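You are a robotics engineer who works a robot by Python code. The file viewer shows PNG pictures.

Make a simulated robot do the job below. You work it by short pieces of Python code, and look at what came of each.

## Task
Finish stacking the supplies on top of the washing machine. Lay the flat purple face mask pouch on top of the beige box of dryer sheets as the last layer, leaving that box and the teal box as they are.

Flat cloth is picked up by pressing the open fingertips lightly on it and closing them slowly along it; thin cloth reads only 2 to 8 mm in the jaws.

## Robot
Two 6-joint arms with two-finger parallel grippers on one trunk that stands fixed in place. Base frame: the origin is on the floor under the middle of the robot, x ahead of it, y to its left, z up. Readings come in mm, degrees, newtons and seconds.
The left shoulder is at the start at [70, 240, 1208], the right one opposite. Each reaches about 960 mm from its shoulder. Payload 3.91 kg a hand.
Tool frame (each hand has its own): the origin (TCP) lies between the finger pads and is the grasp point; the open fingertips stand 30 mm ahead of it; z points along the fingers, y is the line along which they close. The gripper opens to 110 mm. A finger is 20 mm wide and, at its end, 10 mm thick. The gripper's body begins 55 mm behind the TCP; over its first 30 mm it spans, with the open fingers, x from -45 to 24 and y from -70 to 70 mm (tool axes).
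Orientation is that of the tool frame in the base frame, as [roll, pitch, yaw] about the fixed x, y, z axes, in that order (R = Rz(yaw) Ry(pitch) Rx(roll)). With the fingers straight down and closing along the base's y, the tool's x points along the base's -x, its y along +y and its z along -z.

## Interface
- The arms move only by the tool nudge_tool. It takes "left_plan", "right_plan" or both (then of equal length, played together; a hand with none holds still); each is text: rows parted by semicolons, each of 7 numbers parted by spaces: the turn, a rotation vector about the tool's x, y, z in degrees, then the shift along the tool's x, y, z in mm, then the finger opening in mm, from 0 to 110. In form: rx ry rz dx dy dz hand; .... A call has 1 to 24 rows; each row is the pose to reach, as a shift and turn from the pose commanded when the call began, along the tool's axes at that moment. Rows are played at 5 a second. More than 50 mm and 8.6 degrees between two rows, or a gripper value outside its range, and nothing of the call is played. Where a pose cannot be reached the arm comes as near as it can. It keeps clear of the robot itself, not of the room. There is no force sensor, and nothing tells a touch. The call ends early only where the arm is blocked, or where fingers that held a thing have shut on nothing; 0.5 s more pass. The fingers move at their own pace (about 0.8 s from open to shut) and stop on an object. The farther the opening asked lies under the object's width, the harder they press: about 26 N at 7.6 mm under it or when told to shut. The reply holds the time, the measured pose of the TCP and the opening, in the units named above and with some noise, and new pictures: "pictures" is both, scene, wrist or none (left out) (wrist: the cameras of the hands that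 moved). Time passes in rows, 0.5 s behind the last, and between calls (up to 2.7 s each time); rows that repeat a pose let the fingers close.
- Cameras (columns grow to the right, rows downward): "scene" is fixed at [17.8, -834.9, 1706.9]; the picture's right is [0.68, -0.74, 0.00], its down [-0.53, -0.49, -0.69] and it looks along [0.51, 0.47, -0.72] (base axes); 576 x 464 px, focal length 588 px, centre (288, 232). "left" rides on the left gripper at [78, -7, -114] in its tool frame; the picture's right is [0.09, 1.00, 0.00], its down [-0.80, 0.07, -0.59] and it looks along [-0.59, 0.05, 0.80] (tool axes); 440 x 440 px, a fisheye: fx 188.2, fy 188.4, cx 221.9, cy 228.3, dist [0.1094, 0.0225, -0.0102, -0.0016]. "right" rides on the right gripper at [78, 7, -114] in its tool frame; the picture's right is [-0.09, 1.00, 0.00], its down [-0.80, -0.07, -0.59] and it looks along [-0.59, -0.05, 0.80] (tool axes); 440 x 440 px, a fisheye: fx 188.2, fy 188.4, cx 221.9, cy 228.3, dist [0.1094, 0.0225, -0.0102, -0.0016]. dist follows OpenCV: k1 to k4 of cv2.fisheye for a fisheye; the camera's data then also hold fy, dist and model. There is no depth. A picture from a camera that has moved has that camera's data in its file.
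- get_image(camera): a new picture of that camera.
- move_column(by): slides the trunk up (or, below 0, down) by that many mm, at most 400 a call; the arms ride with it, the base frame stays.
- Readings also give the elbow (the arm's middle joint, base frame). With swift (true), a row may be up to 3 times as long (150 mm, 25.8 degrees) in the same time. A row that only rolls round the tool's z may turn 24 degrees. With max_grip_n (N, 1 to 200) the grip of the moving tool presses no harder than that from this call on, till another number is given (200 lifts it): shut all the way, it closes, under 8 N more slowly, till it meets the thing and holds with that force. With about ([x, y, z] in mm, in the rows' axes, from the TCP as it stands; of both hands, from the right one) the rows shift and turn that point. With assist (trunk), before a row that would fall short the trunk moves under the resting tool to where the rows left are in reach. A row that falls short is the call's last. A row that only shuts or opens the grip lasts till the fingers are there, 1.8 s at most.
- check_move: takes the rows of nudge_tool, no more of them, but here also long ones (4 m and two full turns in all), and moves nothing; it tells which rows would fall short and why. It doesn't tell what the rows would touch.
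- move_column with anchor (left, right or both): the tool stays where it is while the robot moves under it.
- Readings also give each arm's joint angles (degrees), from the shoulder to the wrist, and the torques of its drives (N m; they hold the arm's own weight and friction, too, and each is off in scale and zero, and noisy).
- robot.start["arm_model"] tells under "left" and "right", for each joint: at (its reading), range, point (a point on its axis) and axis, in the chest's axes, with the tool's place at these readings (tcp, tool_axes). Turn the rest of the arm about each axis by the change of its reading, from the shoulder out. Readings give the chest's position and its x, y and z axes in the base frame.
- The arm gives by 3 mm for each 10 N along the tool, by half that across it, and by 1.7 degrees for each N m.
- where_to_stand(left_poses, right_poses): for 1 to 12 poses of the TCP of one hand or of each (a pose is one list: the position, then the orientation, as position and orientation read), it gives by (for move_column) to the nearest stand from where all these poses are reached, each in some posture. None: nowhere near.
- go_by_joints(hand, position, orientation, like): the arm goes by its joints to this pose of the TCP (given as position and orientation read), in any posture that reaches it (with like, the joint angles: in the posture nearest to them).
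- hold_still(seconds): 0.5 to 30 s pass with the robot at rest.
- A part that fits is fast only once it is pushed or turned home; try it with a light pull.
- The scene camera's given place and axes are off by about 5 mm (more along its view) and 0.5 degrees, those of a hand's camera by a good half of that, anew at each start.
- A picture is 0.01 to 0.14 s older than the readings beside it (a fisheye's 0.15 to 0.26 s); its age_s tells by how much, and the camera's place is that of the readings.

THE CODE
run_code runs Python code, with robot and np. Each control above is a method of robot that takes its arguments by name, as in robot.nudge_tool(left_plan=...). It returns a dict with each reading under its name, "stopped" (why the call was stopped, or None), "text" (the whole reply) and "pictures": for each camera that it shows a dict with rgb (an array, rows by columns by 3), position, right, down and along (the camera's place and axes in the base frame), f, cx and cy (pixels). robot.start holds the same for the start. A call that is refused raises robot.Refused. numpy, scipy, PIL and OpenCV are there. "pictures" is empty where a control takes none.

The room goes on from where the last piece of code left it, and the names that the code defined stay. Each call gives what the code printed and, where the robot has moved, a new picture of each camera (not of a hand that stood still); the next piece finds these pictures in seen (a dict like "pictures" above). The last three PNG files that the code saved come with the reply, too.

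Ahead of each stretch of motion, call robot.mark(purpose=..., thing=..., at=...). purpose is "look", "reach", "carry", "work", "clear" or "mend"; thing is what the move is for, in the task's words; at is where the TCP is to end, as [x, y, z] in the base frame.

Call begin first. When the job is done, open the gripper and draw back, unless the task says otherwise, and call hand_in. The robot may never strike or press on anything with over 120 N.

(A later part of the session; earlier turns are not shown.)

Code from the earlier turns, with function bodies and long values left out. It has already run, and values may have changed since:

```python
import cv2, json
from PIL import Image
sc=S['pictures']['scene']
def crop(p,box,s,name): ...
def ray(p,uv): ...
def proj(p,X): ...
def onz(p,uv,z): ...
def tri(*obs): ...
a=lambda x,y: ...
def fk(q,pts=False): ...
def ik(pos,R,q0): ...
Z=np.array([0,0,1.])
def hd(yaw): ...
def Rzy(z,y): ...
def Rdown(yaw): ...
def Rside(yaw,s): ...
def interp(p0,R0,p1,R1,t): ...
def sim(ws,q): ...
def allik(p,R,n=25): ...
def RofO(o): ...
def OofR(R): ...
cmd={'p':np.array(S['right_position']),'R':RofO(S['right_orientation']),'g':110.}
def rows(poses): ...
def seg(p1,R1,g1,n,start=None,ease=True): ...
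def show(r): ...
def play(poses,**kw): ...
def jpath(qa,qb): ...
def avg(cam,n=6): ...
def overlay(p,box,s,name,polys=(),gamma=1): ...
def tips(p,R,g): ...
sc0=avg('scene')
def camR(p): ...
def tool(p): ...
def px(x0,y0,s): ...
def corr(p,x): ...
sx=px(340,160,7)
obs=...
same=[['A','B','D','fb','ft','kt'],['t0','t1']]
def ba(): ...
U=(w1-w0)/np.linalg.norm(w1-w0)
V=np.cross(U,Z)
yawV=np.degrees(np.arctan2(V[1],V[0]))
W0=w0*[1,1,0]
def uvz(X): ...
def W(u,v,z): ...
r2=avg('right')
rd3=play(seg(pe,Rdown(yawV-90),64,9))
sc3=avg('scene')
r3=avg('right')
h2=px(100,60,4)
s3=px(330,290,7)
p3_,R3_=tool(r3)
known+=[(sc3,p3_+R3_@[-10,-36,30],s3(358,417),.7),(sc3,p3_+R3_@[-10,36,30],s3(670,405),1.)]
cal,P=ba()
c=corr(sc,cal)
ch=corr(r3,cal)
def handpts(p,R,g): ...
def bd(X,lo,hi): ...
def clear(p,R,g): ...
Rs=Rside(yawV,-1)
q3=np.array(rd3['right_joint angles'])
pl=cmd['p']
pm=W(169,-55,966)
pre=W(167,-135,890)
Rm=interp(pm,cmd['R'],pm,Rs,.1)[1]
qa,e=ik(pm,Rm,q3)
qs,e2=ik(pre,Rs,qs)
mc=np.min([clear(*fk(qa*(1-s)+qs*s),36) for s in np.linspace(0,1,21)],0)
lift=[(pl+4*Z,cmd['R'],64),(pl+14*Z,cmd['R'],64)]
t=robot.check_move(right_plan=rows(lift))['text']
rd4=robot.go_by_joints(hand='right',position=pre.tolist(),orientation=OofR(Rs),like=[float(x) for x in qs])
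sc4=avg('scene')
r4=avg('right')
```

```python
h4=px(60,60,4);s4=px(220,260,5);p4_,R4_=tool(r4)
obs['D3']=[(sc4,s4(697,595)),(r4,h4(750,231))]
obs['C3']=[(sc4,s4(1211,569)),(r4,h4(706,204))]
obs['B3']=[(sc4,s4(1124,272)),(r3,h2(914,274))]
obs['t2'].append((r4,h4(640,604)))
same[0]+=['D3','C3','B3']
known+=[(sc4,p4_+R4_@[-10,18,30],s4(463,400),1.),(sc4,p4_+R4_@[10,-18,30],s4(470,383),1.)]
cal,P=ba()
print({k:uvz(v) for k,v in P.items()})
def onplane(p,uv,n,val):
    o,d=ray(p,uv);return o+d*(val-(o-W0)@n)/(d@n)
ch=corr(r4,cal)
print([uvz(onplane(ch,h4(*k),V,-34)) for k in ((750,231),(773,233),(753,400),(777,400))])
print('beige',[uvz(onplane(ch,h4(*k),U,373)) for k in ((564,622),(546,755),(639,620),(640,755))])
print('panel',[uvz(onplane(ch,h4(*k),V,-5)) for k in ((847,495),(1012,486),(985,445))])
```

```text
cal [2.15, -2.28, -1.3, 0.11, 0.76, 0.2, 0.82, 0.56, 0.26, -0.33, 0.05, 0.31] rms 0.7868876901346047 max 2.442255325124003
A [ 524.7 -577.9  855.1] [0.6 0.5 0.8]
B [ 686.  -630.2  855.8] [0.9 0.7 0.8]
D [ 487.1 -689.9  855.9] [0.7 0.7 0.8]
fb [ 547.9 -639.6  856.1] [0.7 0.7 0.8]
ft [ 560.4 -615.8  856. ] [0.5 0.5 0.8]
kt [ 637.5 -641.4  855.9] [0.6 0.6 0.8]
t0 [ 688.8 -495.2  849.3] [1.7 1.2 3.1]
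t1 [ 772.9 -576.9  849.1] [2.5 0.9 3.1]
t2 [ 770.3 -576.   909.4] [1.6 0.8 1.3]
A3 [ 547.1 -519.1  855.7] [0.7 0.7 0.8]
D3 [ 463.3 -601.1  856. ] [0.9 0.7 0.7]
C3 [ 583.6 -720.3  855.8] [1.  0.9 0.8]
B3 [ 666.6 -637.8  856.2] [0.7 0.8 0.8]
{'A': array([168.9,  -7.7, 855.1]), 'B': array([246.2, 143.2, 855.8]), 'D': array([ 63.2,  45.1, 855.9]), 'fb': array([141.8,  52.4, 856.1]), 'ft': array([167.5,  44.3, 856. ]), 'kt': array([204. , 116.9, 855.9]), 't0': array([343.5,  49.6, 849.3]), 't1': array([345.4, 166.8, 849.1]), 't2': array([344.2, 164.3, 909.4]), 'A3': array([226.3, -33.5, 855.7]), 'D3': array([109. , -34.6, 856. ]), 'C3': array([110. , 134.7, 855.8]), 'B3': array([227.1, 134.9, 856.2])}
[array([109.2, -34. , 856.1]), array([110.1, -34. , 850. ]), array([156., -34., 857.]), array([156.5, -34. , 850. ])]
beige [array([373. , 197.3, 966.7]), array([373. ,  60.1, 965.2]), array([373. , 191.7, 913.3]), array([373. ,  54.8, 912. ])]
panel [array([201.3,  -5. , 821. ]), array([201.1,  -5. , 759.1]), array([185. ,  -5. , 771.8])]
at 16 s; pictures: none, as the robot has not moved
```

```python
pg=W(167.5,-44,853.6)
ps=[(W(167.3,v,z),Rs,36) for v,z in ((-129,884),(-117,872),(-102,861),(-85,855),(-68,853.6),(-55,853.6),(-47,853.6))]+[(pg,Rs,36),(pg,Rs,0)]
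t=robot.check_move(right_plan=rows(ps))['text'];print(t);assert 'every row' in t
robot.mark(purpose='reach',thing='purple face mask pouch',at=pg.tolist())
rd5=play(ps,max_grip_n=20)
sc5=avg('scene');r5=avg('right');print(uvz(tool(r5)[0]))
overlay(corr(r5,cal),(130,80,330,270),5,'a.png')
overlay(corr(sc5,cal),(220,260,490,440),5,'b.png')
```

```text
every row is in reach
time 19.3
stopped None
right_position [497.6, -554.4, 854.3]
right_orientation [-90.2, 0.1, -134.9]
right_grip_width 7.3
right_joint angles [-14.5, 33.4, 0.0, 107.5, -57.6, -54.5, -0.3]
right_joint torques [3.79, 10.78, -0.15, 8.21, -0.77, -0.27, -0.02]
right_elbow [3.3, -467.2, 871.9]
chest position [5.4, -4.1, 1208.4]
[167.9 -42.9 854.3]
at 19 s; pictures: scene, right, a.png, b.png
```

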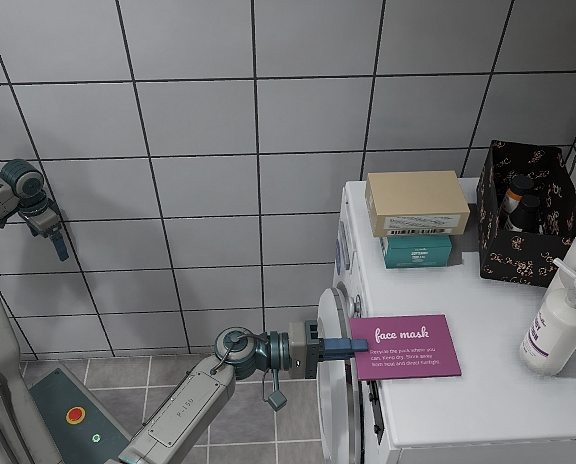

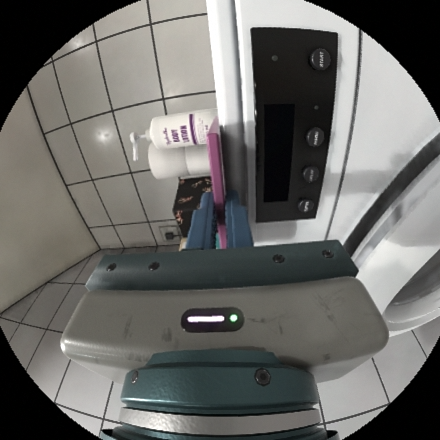

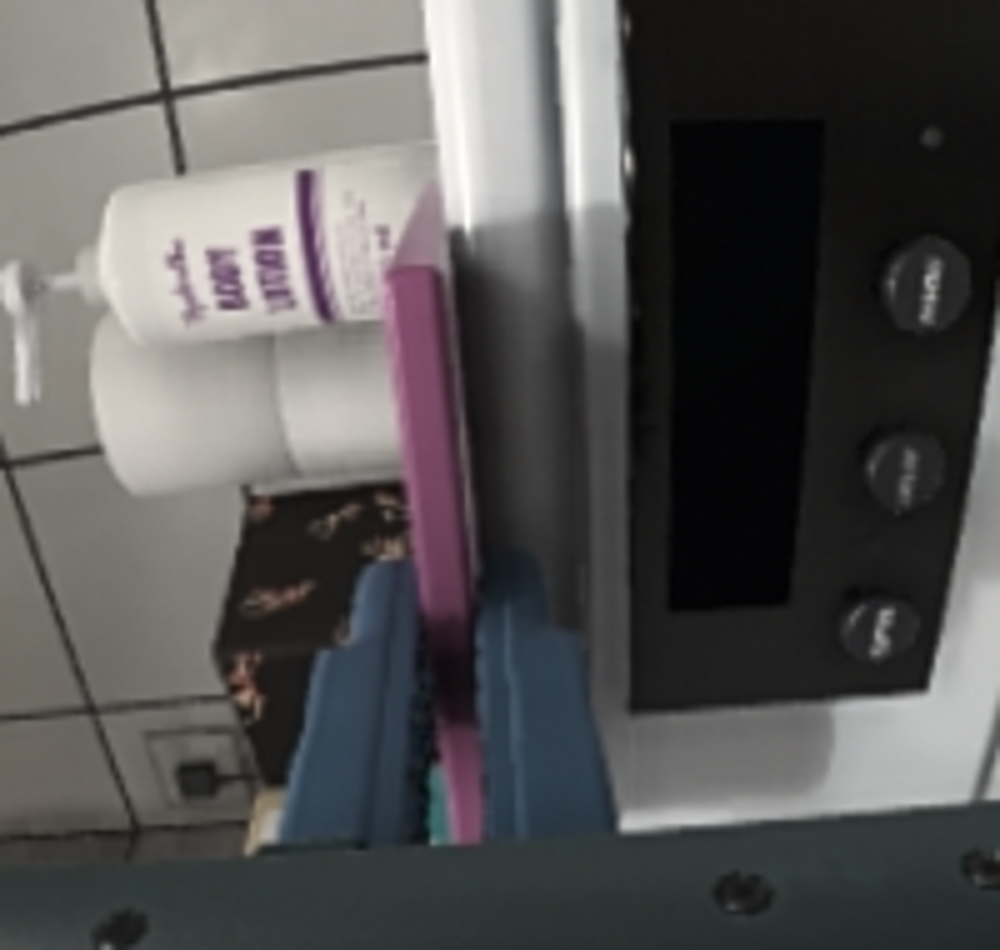

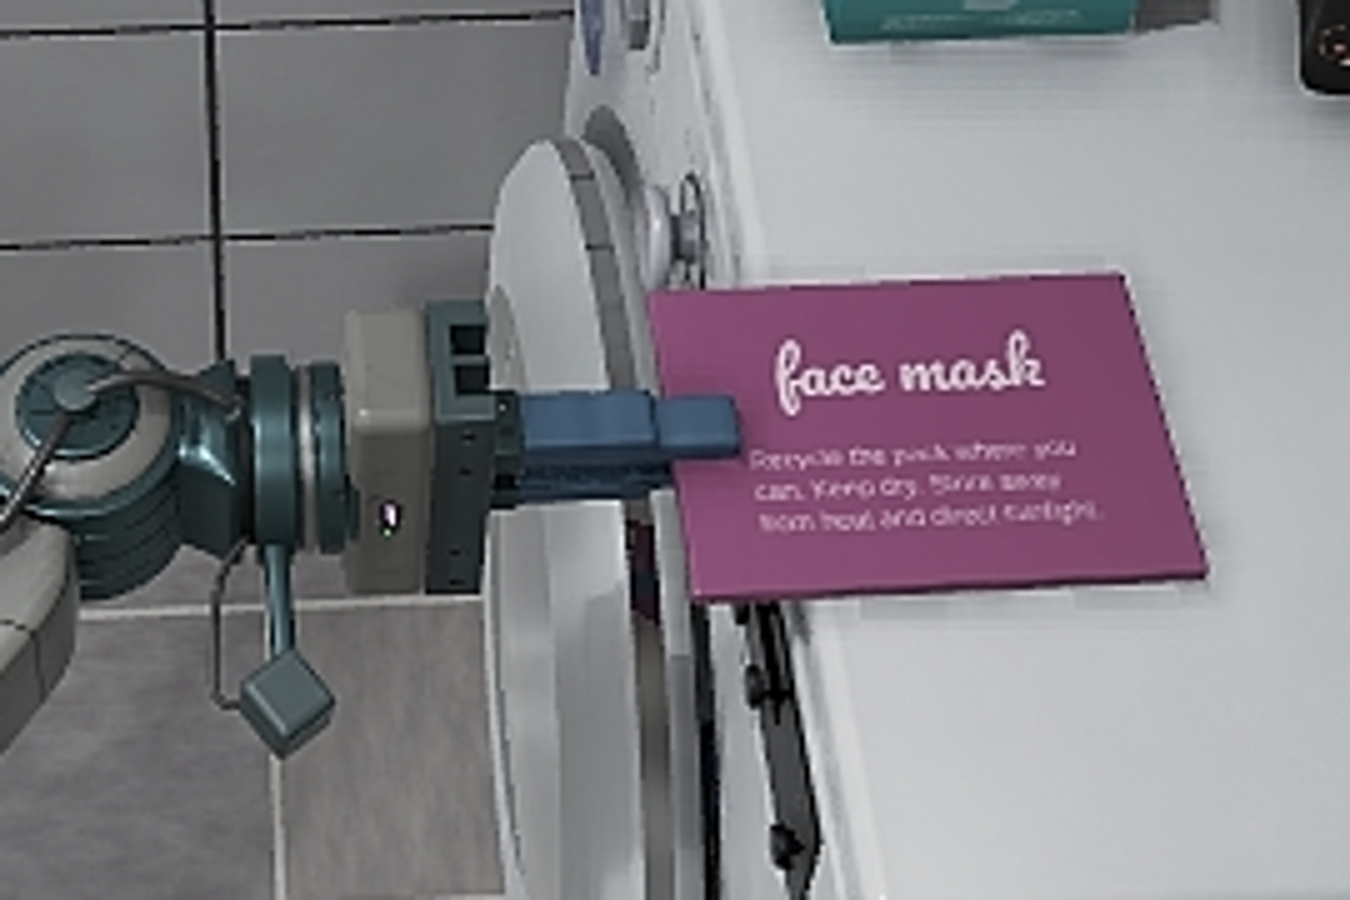

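```python
def bez(P,s):
    P=[np.array(p,float) for p in P]
    while len(P)>1: P=[a*(1-s)+b*s for a,b in zip(P,P[1:])]
    return P[0]
es=lambda t:.3*t+.7*(3*t*t-2*t**3)
ps=[(W(*bez([(167.5,-44,853.6),(172,-44,990),(295,-28,1003)],es(i/14))),Rs,0) for i in range(1,15)]
ext=[(W(360,-22,1000),Rs,0),(W(430,-16,990),Rs,0),(W(430,-12,970),Rs,0),(W(430,-120,990),Rs,0)]
t=robot.check_move(right_plan=rows(ps+ext))['text'];print(t);assert 'every row' in t
robot.mark(purpose='carry',thing='purple face mask pouch',at=W(430,-12,970).tolist())
rd6=play(ps)
sc6=avg('scene');r6=avg('right');print(uvz(tool(r6)[0]))
overlay(corr(r6,cal),(130,80,330,270),5,'a.png')
overlay(corr(sc6,cal),(240,140,510,320),5,'b.png')
```

```text
every row is in reach
time 22.6
stopped None
right_position [599.6, -473.5, 1003.3]
right_orientation [-90.0, 0.1, -134.9]
right_grip_width 7.3
right_joint angles [8.9, 20.4, 0.0, 114.6, -45.9, -60.5, -37.0]
right_joint torques [12.1, 6.94, -0.28, 7.33, -0.77, 0.51, -0.05]
right_elbow [152.3, -385.0, 833.2]
chest position [5.9, -3.8, 1208.4]
[ 296.3  -27.6 1002.9]
at 23 s; pictures: scene, right, a.png, b.png
```

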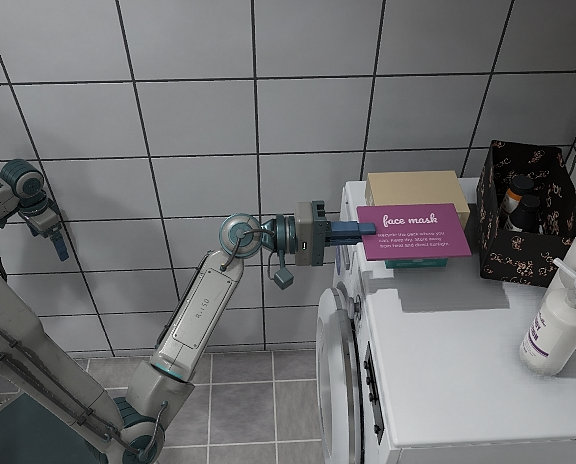

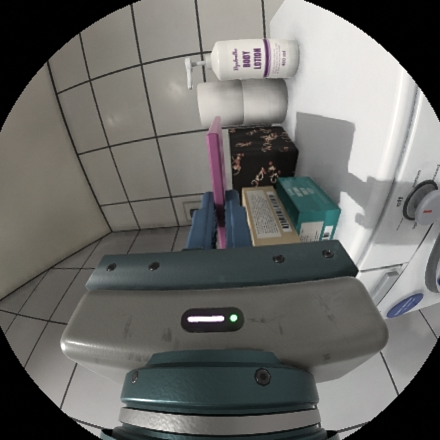

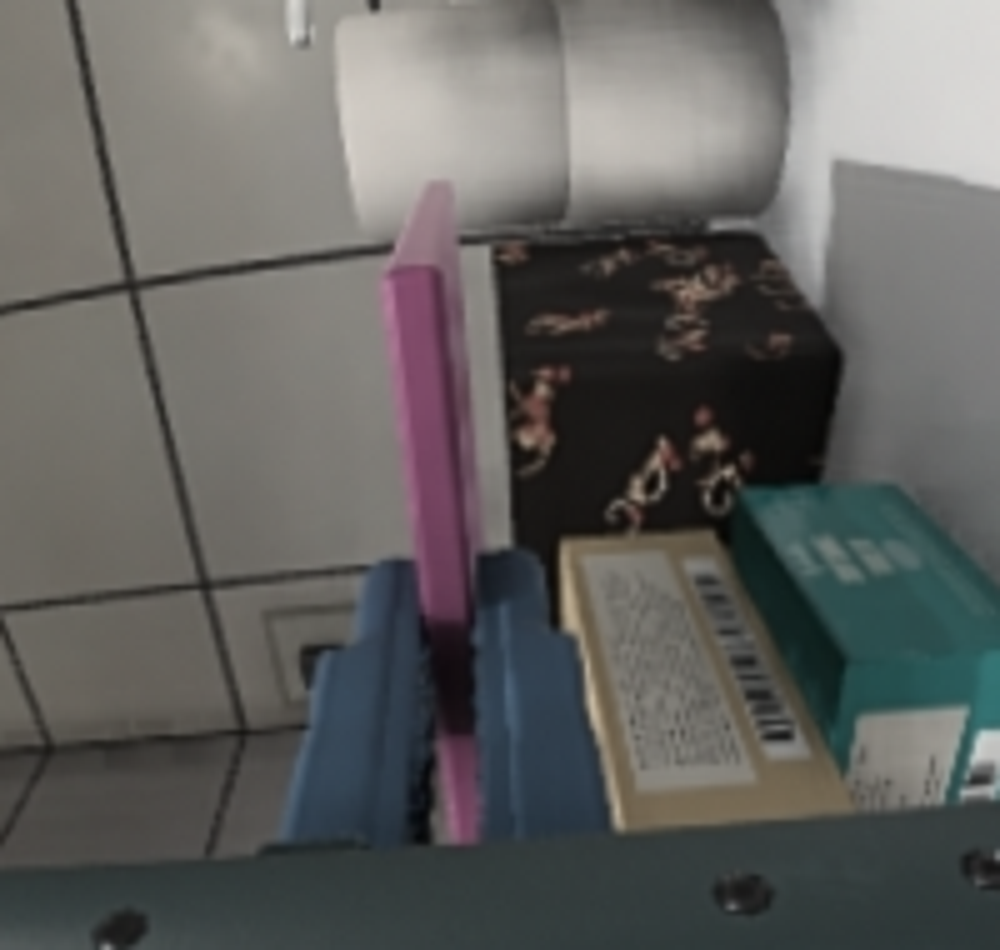

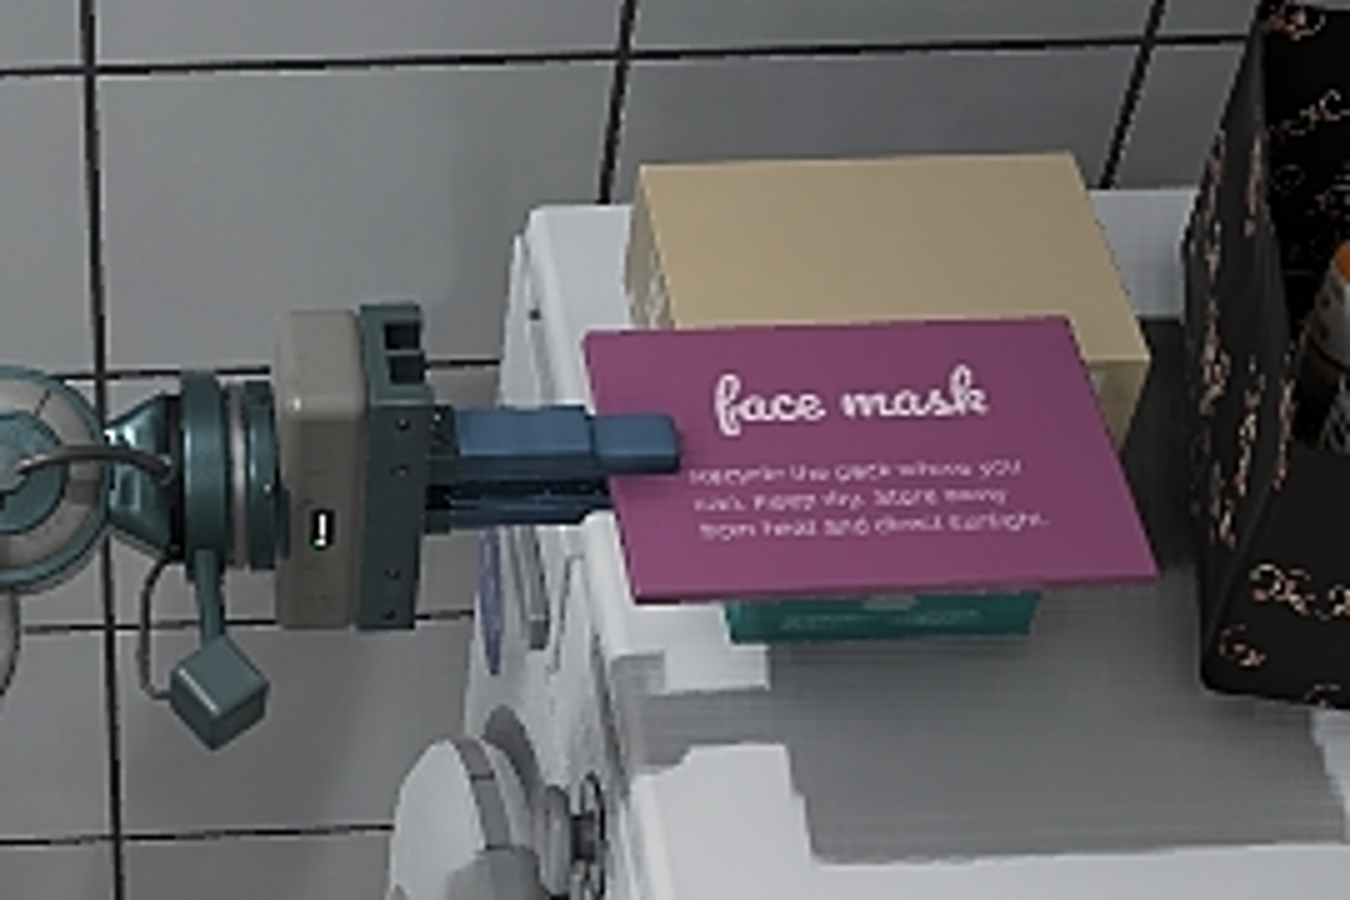

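```python
h6=px(130,80,5);s6=px(240,140,5);p6_,R6_=tool(r6);p5_,R5_=tool(r5)
loc={k:R5_.T@(P[k]+[0,0,1.3]-p5_) for k in ('A3','B3','C3','D3')};print(loc)
for k,uv in (('A3',(583,332)),('B3',(1066,314)),('C3',(1160,568)),('D3',(636,594))): known.append((sc6,p6_+R6_@loc[k],s6(*uv),1.))
obs['t2'].append((r6,h6(737,489)));obs['t1'].append((r6,h6(893,483)))
obs['b1']=[(sc,sx(909,360)),(r6,h6(561,538)),(r4,h4(564,622))]
obs['b1l']=[(sc,sx(864,521)),(r6,h6(715,531))]
obs['t3']=[(sc,sx(347,614)),(r6,h6(848,660))]
obs['l0']=[(sc,sx(319,400)),(r6,h6(639,792))]
obs['l1']=[(sc,sx(304,483)),(r6,h6(759,783))]
cal,P=ba();print({k:uvz(v) for k,v in P.items()})
c=corr(sc,cal);ch=corr(r6,cal)
zb=P['b1'][2]
BX=[onz(c,sx(*k),zb) for k in ((262,384),(909,360),(797,72),(196,92))];print([uvz(x) for x in BX],uvz(np.mean(BX,0)))
print([uvz(onz(c,sx(*k),P['b1l'][2])) for k in ((236,538),(176,250))])
print('top edge',[uvz(onplane(ch,h6(*k),U,uvz(P['b1'])[0])) for k in ((620,825),(598,710),(578,620))])
```

```text
{'A3': array([-58.4,  -2.8,   9.6]), 'B3': array([-58.7,  -3.7, 178. ]), 'C3': array([ 58.4,  -3.4, 177.5]), 'D3': array([58.9, -3. ,  8.1])}
cal [4.12, -0.94, -5.6, 0.24, 0.6, 0.19, 1.09, 0.33, -0.8, -0.37, 0.11, 0.17] rms 0.796459138820778 max 2.518946238180888
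A [ 524.7 -577.5  855.1] [0.6 0.4 0.8]
B [ 686.8 -629.6  855.7] [0.9 0.6 0.8]
D [ 487.3 -690.1  855.8] [0.7 0.7 0.8]
fb [ 548.2 -639.5  856. ] [0.7 0.6 0.8]
ft [ 560.7 -615.5  856. ] [0.5 0.4 0.8]
kt [ 638.2 -641.1  855.8] [0.6 0.5 0.8]
t0 [ 689.1 -494.3  849.6] [1.2 0.8 1.6]
t1 [ 773.7 -575.8  849.5] [1.7 0.6 1.5]
t2 [ 771.9 -575.   908.6] [1.4 0.5 1. ]
A3 [ 547.2 -518.7  855.7] [0.7 0.6 0.8]
D3 [ 462.8 -601.3  855.8] [0.8 0.7 0.6]
C3 [ 583.6 -720.7  855.7] [1.  0.8 0.7]
B3 [ 667.6 -637.7  856.1] [0.7 0.7 0.8]
b1 [ 811.1 -575.5  968.2] [1.7 0.8 1. ]
b1l [ 813.2 -575.4  907.6] [2.  0.9 1.4]
t3 [ 688.  -493.7  910. ] [1.7 0.6 1.1]
l0 [ 701.  -466.8  963.2] [1.7 0.7 0.9]
l1 [ 701.  -466.7  932.3] [1.8 0.7 1. ]
{'A': array([169.2,  -8. , 855.1]), 'B': array([247.1, 143.4, 855.7]), 'D': array([ 63.2,  45.3, 855.8]), 'fb': array([142.1,  52.5, 856. ]), 'ft': array([167.9,  44.3, 856. ]), 'kt': array([204.7, 117.2, 855.8]), 't0': array([344.3,  49.2, 849.6]), 't1': array([346.7, 166.6, 849.5]), 't2': array([346. , 164.8, 908.6]), 'A3': array([226.7, -33.7, 855.7]), 'D3': array([108.5, -34.8, 855.8]), 'C3': array([109.8, 135. , 855.7]), 'B3': array([227.9, 135.6, 856.1]), 'b1': array([373.4, 192.8, 968.2]), 'b1l': array([375. , 194.2, 907.6]), 't3': array([344.,  48., 910.]), 'l0': array([372.1,  38.1, 963.2]), 'l1': array([372.3,  38.1, 932.3])}
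[array([372.9,  23.1, 968.2]), array([374. , 192.4, 968.2]), array([489.3, 191.6, 968.2]), array([488.3,  22.8, 968.2])] [431.1 107.5 968.2]
[array([375.4,  23.5, 907.6]), array([489.6,  23.5, 907.6])]
top edge [array([373.4,  27.4, 969.7]), array([373.4,  76.1, 969.3]), array([373.4, 127.9, 969.5])]
at 23 s; pictures: none, as the robot has not moved
```

```python
ps=[(W(*bez([(295,-28,1003),(400,-18,1004),(431,-13,1003),(430.5,-13,973.5)],es(i/12))),Rs,0) for i in range(1,13)]
robot.mark(purpose='carry',thing='purple face mask pouch',at=ps[-1][0].tolist())
rd7=play(ps)
sc7=avg('scene');r7=avg('right');print(uvz(tool(r7)[0]))
overlay(corr(r7,cal),(130,80,330,270),5,'a.png')
overlay(corr(sc7,cal),(320,150,500,290),7,'b.png')
```

```text
time 25.3
stopped None
right_position [706.6, -389.2, 974.2]
right_orientation [-89.9, 0.1, -135.0]
right_grip_width 7.3
right_joint angles [21.2, 1.7, 0.0, 95.2, -64.7, -50.6, -34.8]
right_joint torques [15.84, 0.88, -0.37, 8.05, -0.48, 0.19, -0.05]
right_elbow [236.9, -251.0, 831.7]
chest position [5.8, -3.6, 1208.4]
[431.9 -13.2 973.6]
at 27 s; pictures: scene, right, a.png, b.png
```

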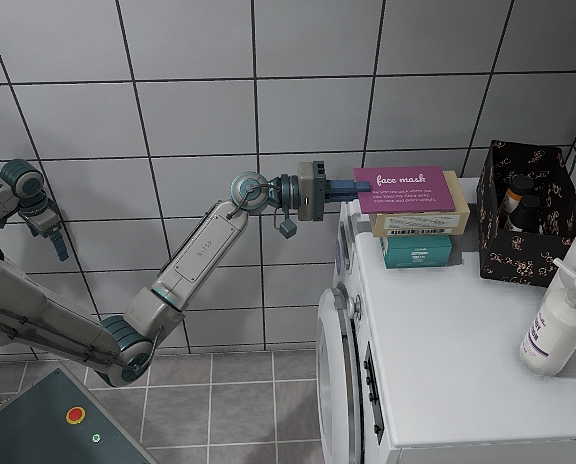

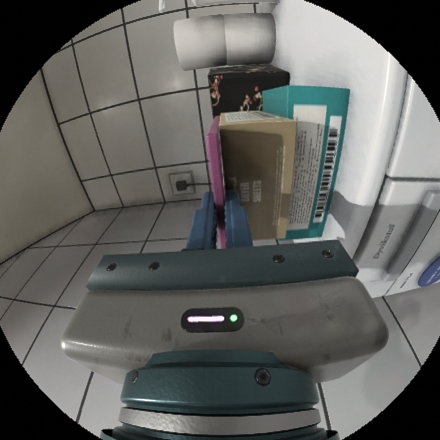

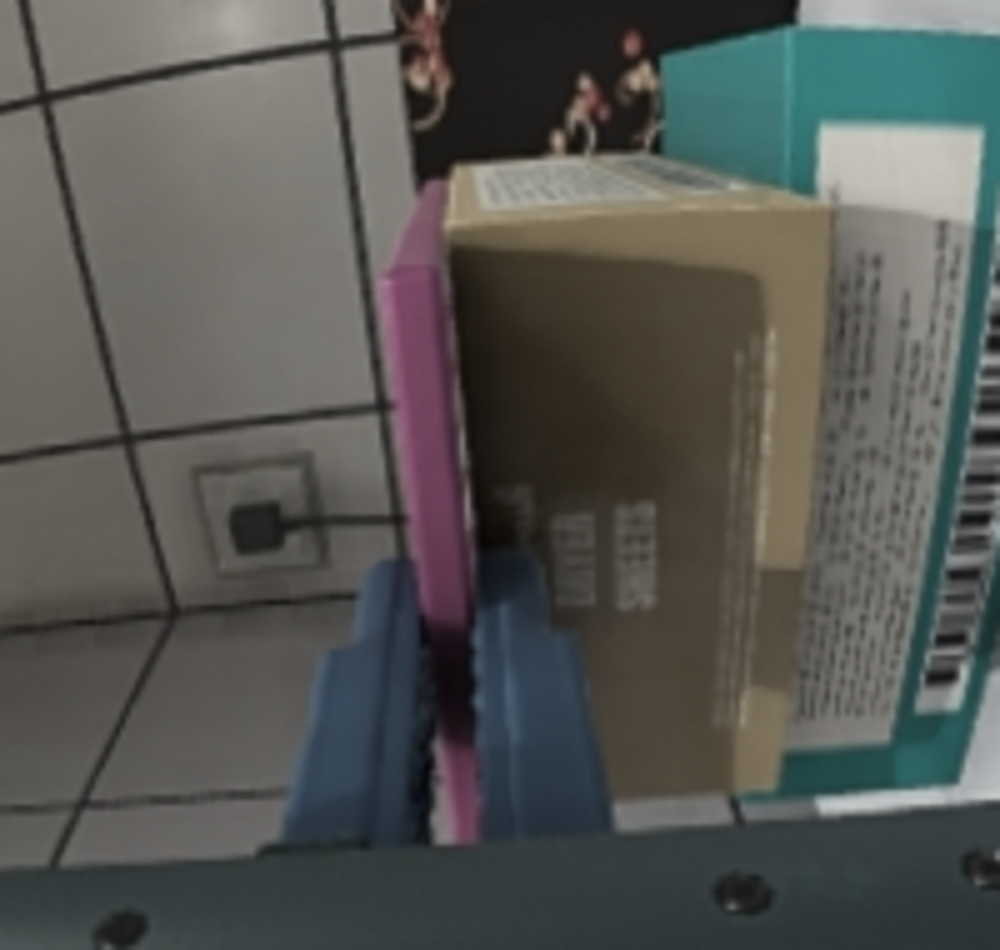

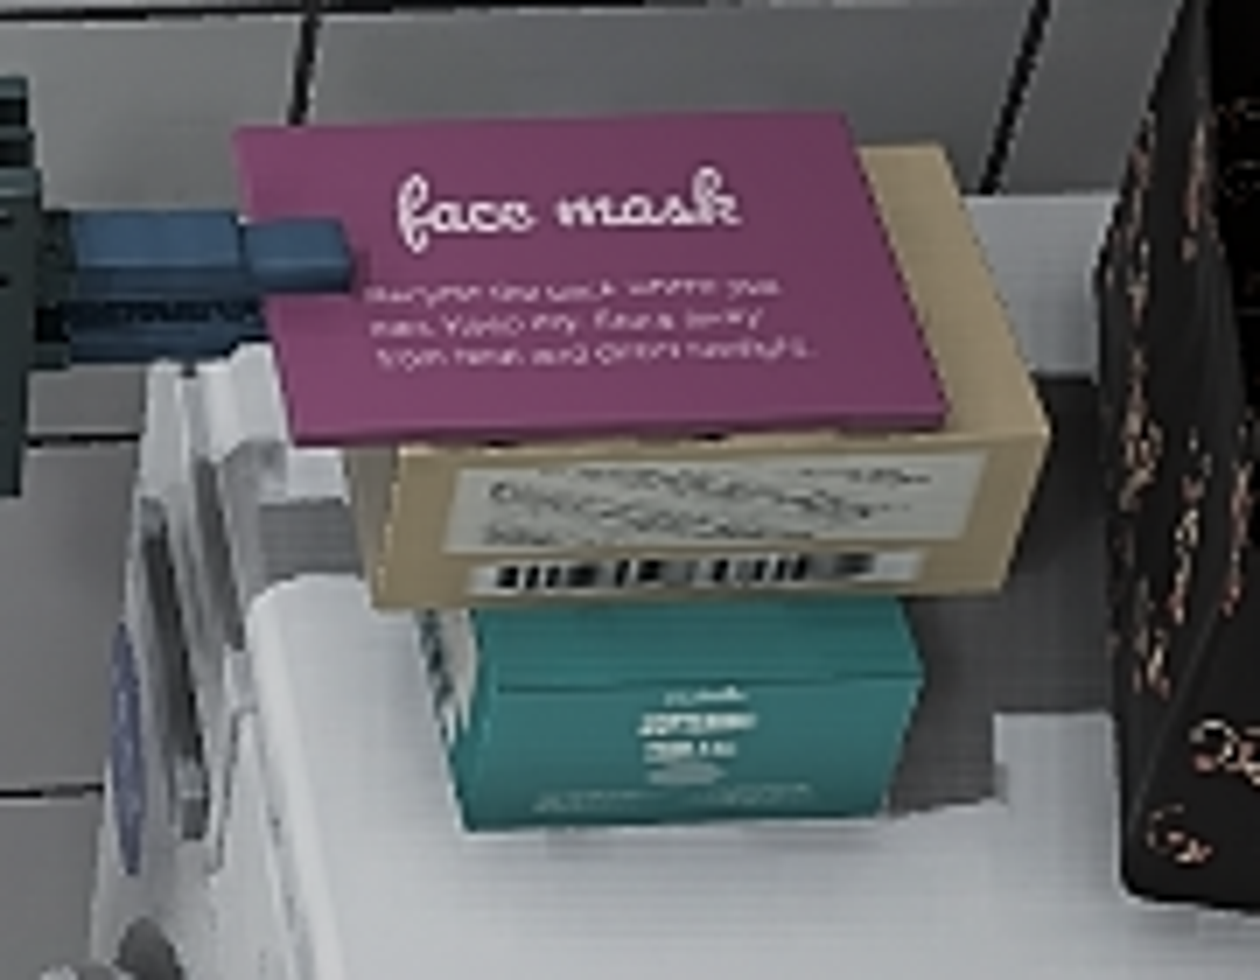

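```python
obs['b0']=[(sc,sx(262,384)),(r7,h6(447,228))];obs['b0l']=[(sc,sx(236,538)),(r7,h6(833,207))];obs['b1'].append((r7,h6(453,166)));obs['t3'].append((r7,h6(790,27)))
import io,contextlib
with contextlib.redirect_stdout(io.StringIO()): cal,P=ba()
print({k:uvz(P[k]) for k in ('b0','b0l','b1')})
zb=P['b0'][2];assert 966<zb<971
zr=zb+3.8
ps=[(W(430.5,-13,zr),Rs,0),(W(430.5,-13,zr),Rs,24)]+[(W(430.5,v,zr),Rs,24) for v in (-19,-31,-40)]
robot.mark(purpose='clear',thing='purple face mask pouch',at=ps[-1][0].tolist())
rd8=play(ps)
sc8=avg('scene');r8=avg('right');print(uvz(tool(r8)[0]))
overlay(corr(r8,cal),(130,80,330,270),5,'a.png')
overlay(corr(sc8,cal),(320,150,500,290),7,'b.png')
```

```text
{'b0': array([370.9,  22.5, 969.1]), 'b0l': array([370.4,  22. , 911. ]), 'b1': array([371.7, 191.3, 969.2])}
time 29.0
stopped None
right_position [688.3, -370.0, 973.3]
right_orientation [-90.0, 0.2, -135.0]
right_grip_width 24.3
right_joint angles [19.0, -1.0, 0.0, 98.6, -66.3, -50.9, -36.3]
right_joint torques [15.57, -0.86, 0.06, 8.36, -0.66, 0.53, 0.0]
right_elbow [222.3, -232.8, 827.6]
chest position [4.1, -3.8, 1208.5]
[432.4 -37.6 973. ]
at 29 s; pictures: scene, right, a.png, b.png
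```

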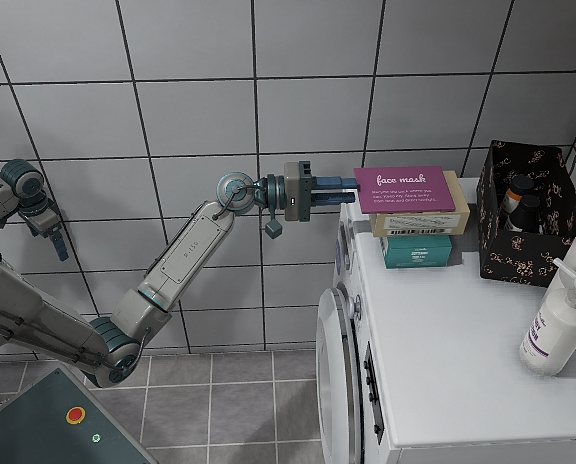

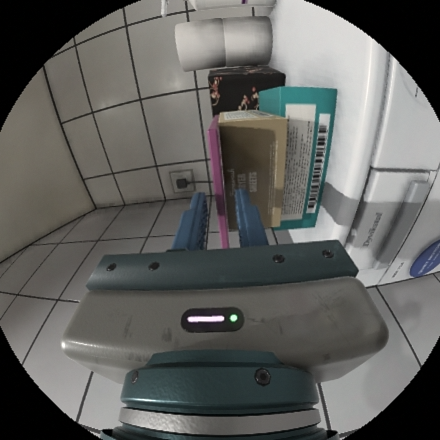

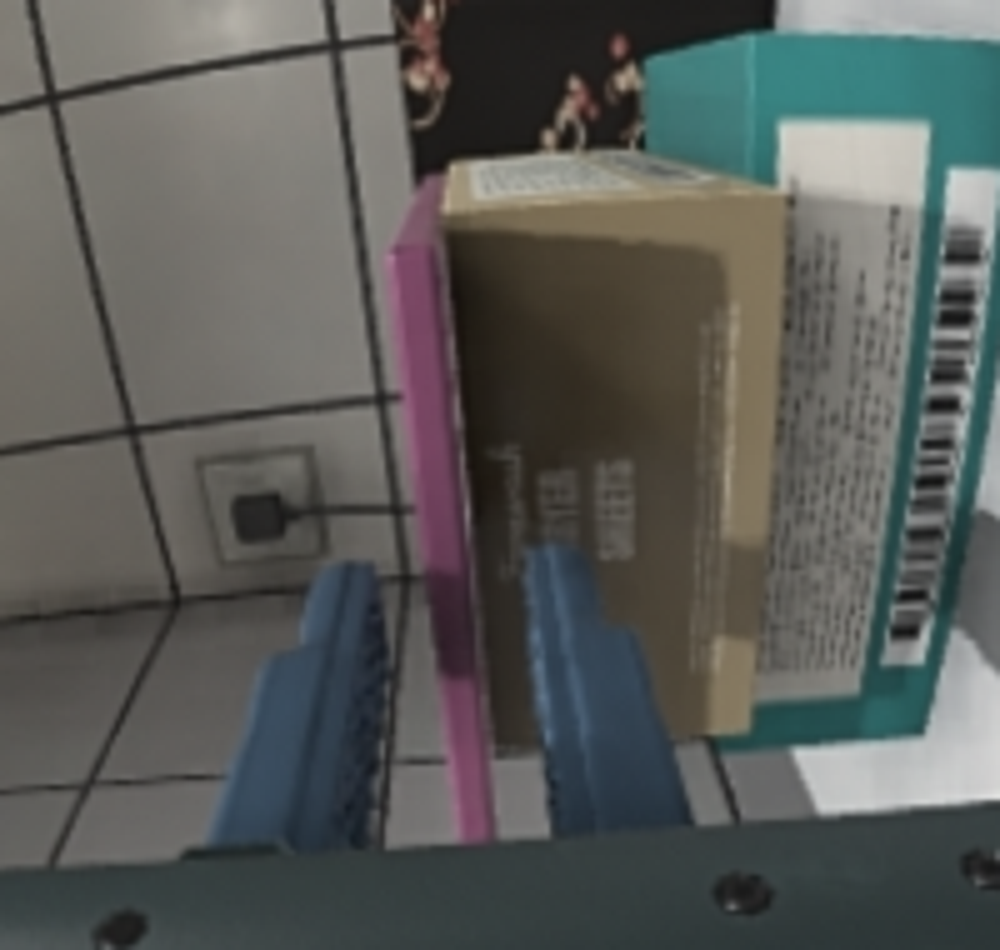

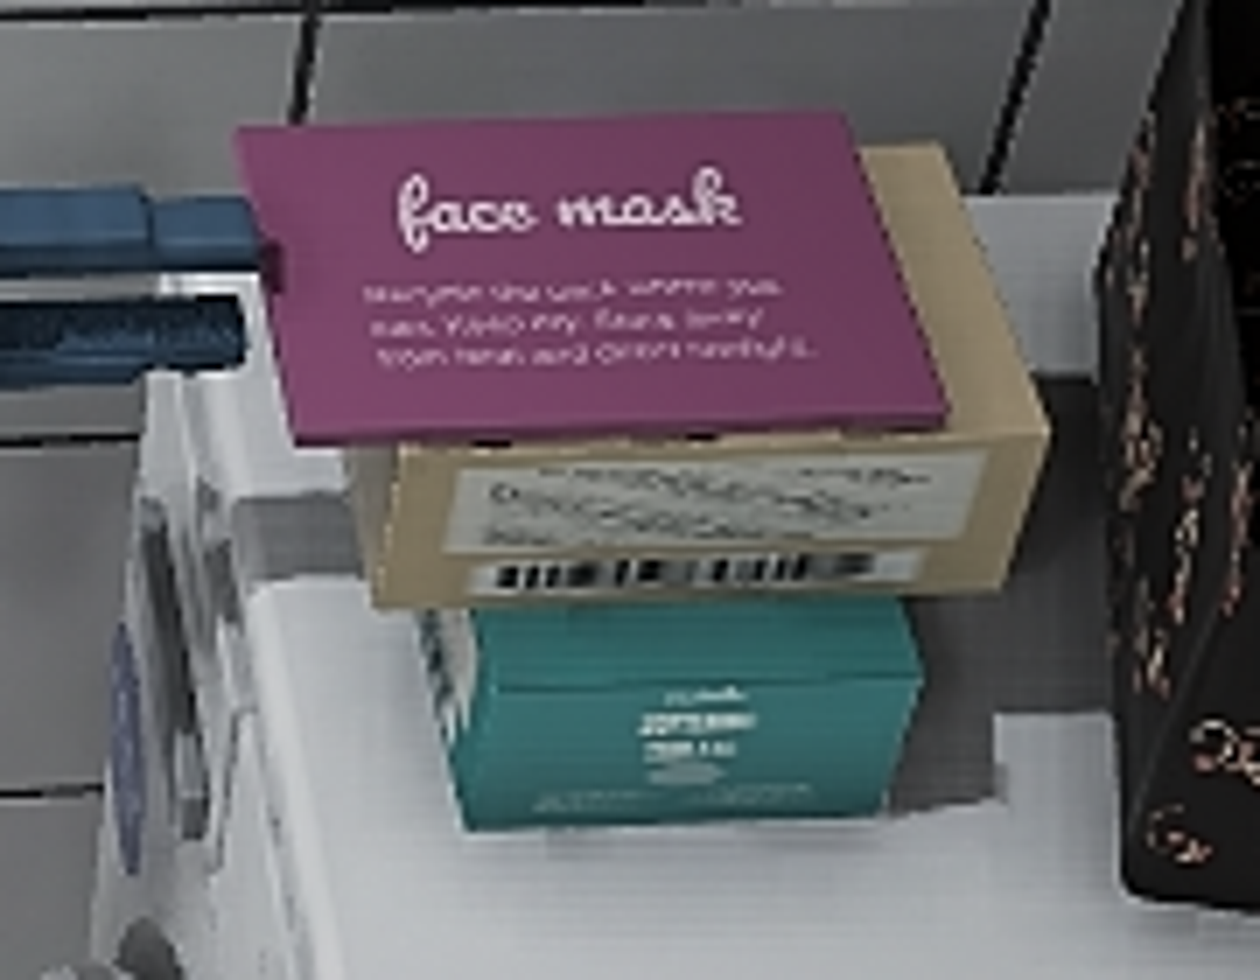

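```python
zp=zb+19.5
ps=[(W(430.5,v,z),Rs,24) for v,z in ((-41.5,zr+7),(-41,zp-1),(-37,zp),(-32,zp),(-26,zp),(-20,zp),(-15,zp),(-11.5,zp),(-9.5,zp))]
robot.mark(purpose='work',thing='purple face mask pouch',at=ps[-1][0].tolist())
rd9=play(ps)
sc9=avg('scene');r9=avg('right');print(uvz(tool(r9)[0]))
overlay(corr(r9,cal),(130,80,330,270),5,'a.png')
overlay(corr(sc9,cal),(320,150,500,290),7,'b.png')
```

```text
time 31.2
stopped None
right_position [708.7, -392.3, 988.5]
right_orientation [-90.0, 0.2, -135.0]
right_grip_width 24.3
right_joint angles [22.3, 2.3, 0.0, 96.2, -62.6, -51.6, -37.1]
right_joint torques [16.85, 1.05, -0.74, 8.72, -0.53, 0.34, -0.05]
right_elbow [242.5, -255.8, 835.0]
chest position [4.4, -4.2, 1208.5]
[429.5  -8.2 987.6]
at 31 s; pictures: scene, right, a.png, b.png
```

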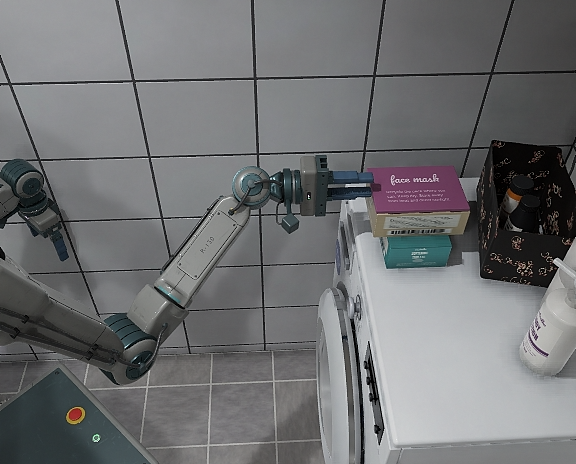

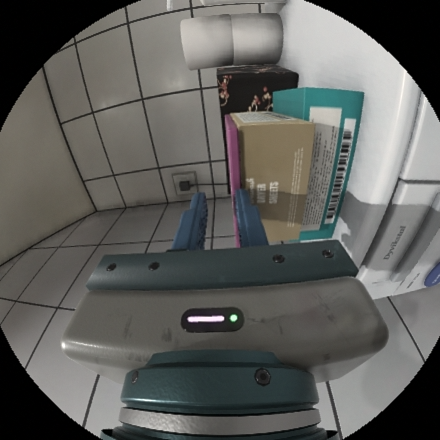

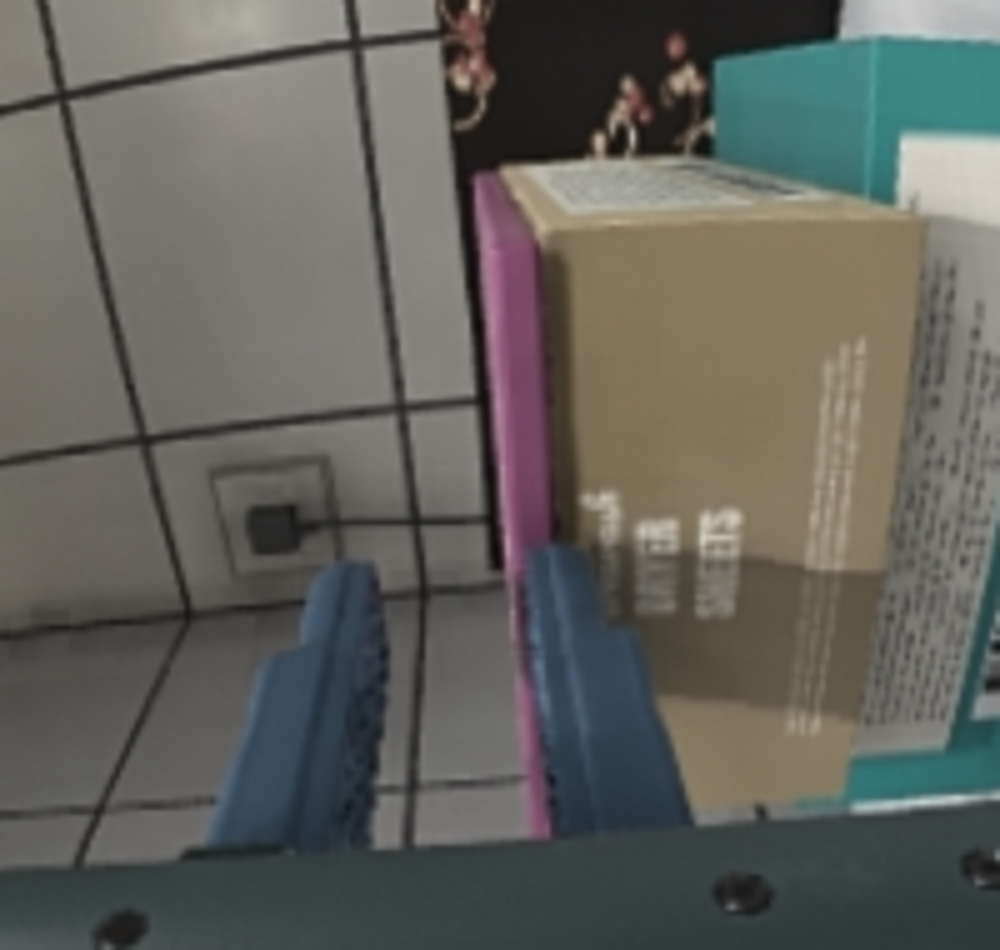

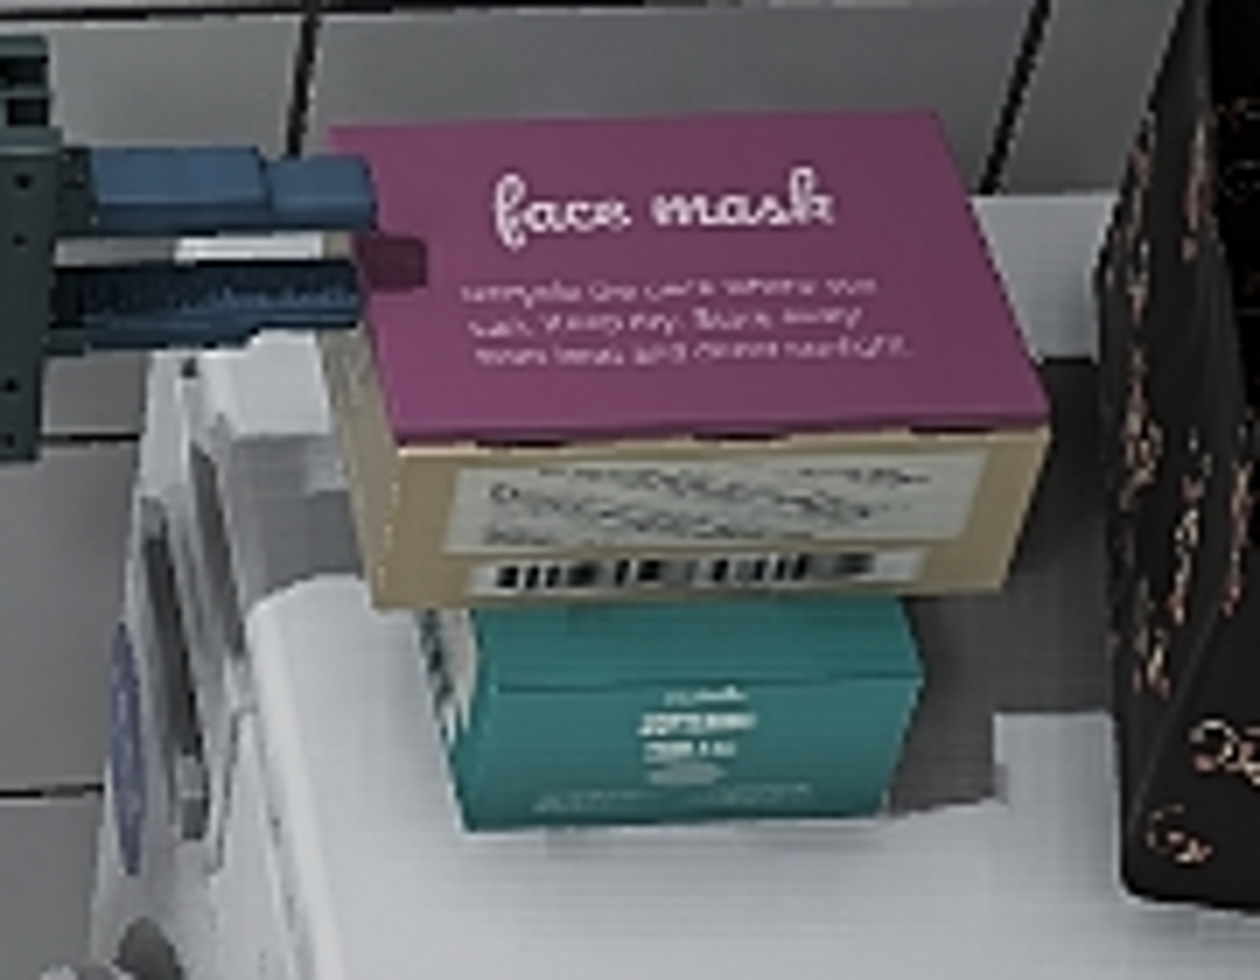

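```python
ps=[(W(*bez([(430.5,-9.5,zp),(428,-80,zp),(365,-145,1025)],es(i/8))),Rs,24 if i<3 else min(110,24+22*(i-2))) for i in range(1,9)]
t=robot.check_move(right_plan=rows(ps))['text'];print(t);assert 'every row' in t
robot.mark(purpose='clear',thing='purple face mask pouch',at=ps[-1][0].tolist())
play(ps)
scf=avg('scene')
both=np.hstack([p['rgb'][130:464,316:576] for p in (sc0,scf)])
Image.fromarray(both).resize((1560,1002),Image.BICUBIC).save('a.png')
for n,(x0,y0,x1,y1) in dict(beige=(380,217,464,233),teal=(388,246,450,268),basket=(480,235,545,280),lotion=(522,300,570,375)).items():
    m=cv2.matchTemplate(scf['rgb'][y0-4:y1+4,x0-4:x1+4],sc0['rgb'][y0:y1,x0:x1],cv2.TM_CCOEFF_NORMED);print(n,np.array(cv2.minMaxLoc(m)[3])-4,m.max())
```

```text
every row is in reach
time 33.2
stopped None
right_position [567.1, -341.4, 1026.3]
right_orientation [-90.0, 0.2, -135.0]
right_grip_width 109.8
right_joint angles [7.6, -9.1, 0.0, 123.2, -63.0, -53.2, -53.4]
right_joint torques [10.7, -3.86, -0.7, 7.7, -0.53, 0.61, -0.05]
right_elbow [144.2, -174.6, 806.4]
chest position [3.7, -3.8, 1208.5]
beige [0 0] 0.9964512
teal [0 0] 0.9905769
basket [0 0] 0.99955237
lotion [0 0] 0.9959933
at 33 s; pictures: scene, right, a.png
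```

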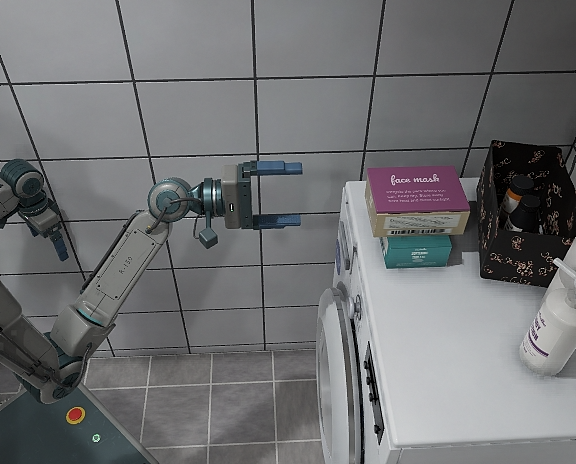

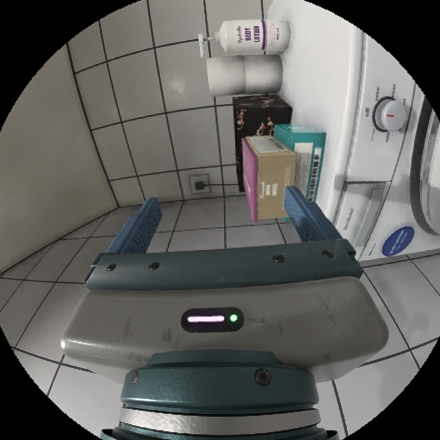

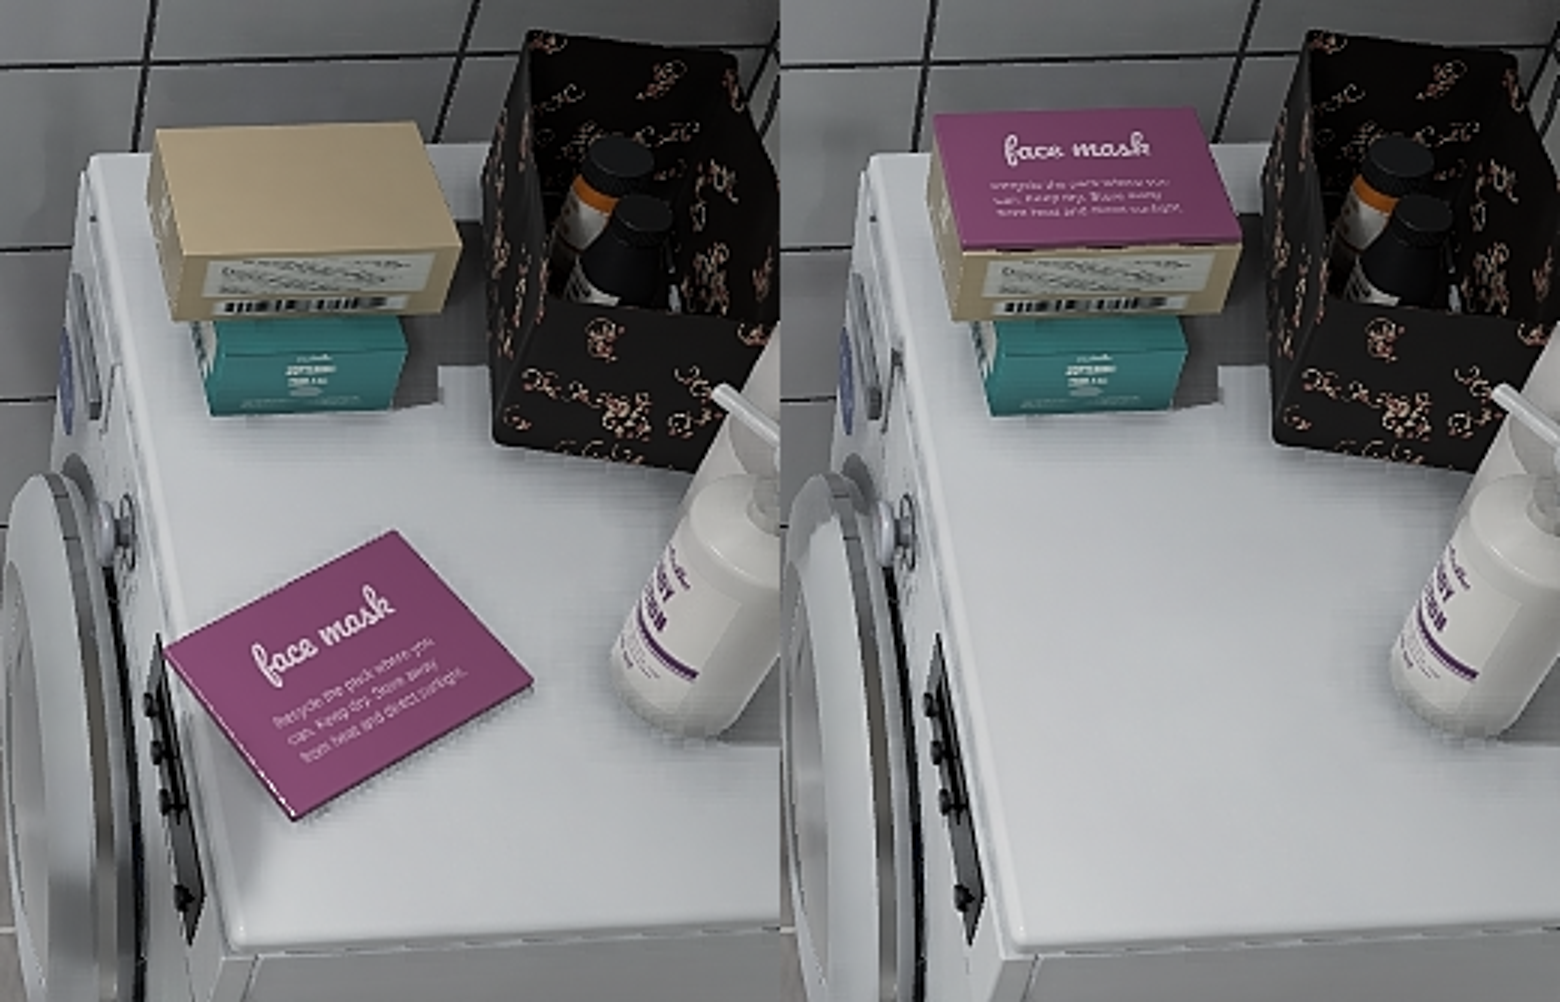

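Request:
hand_in()

```text
Handed in.
```

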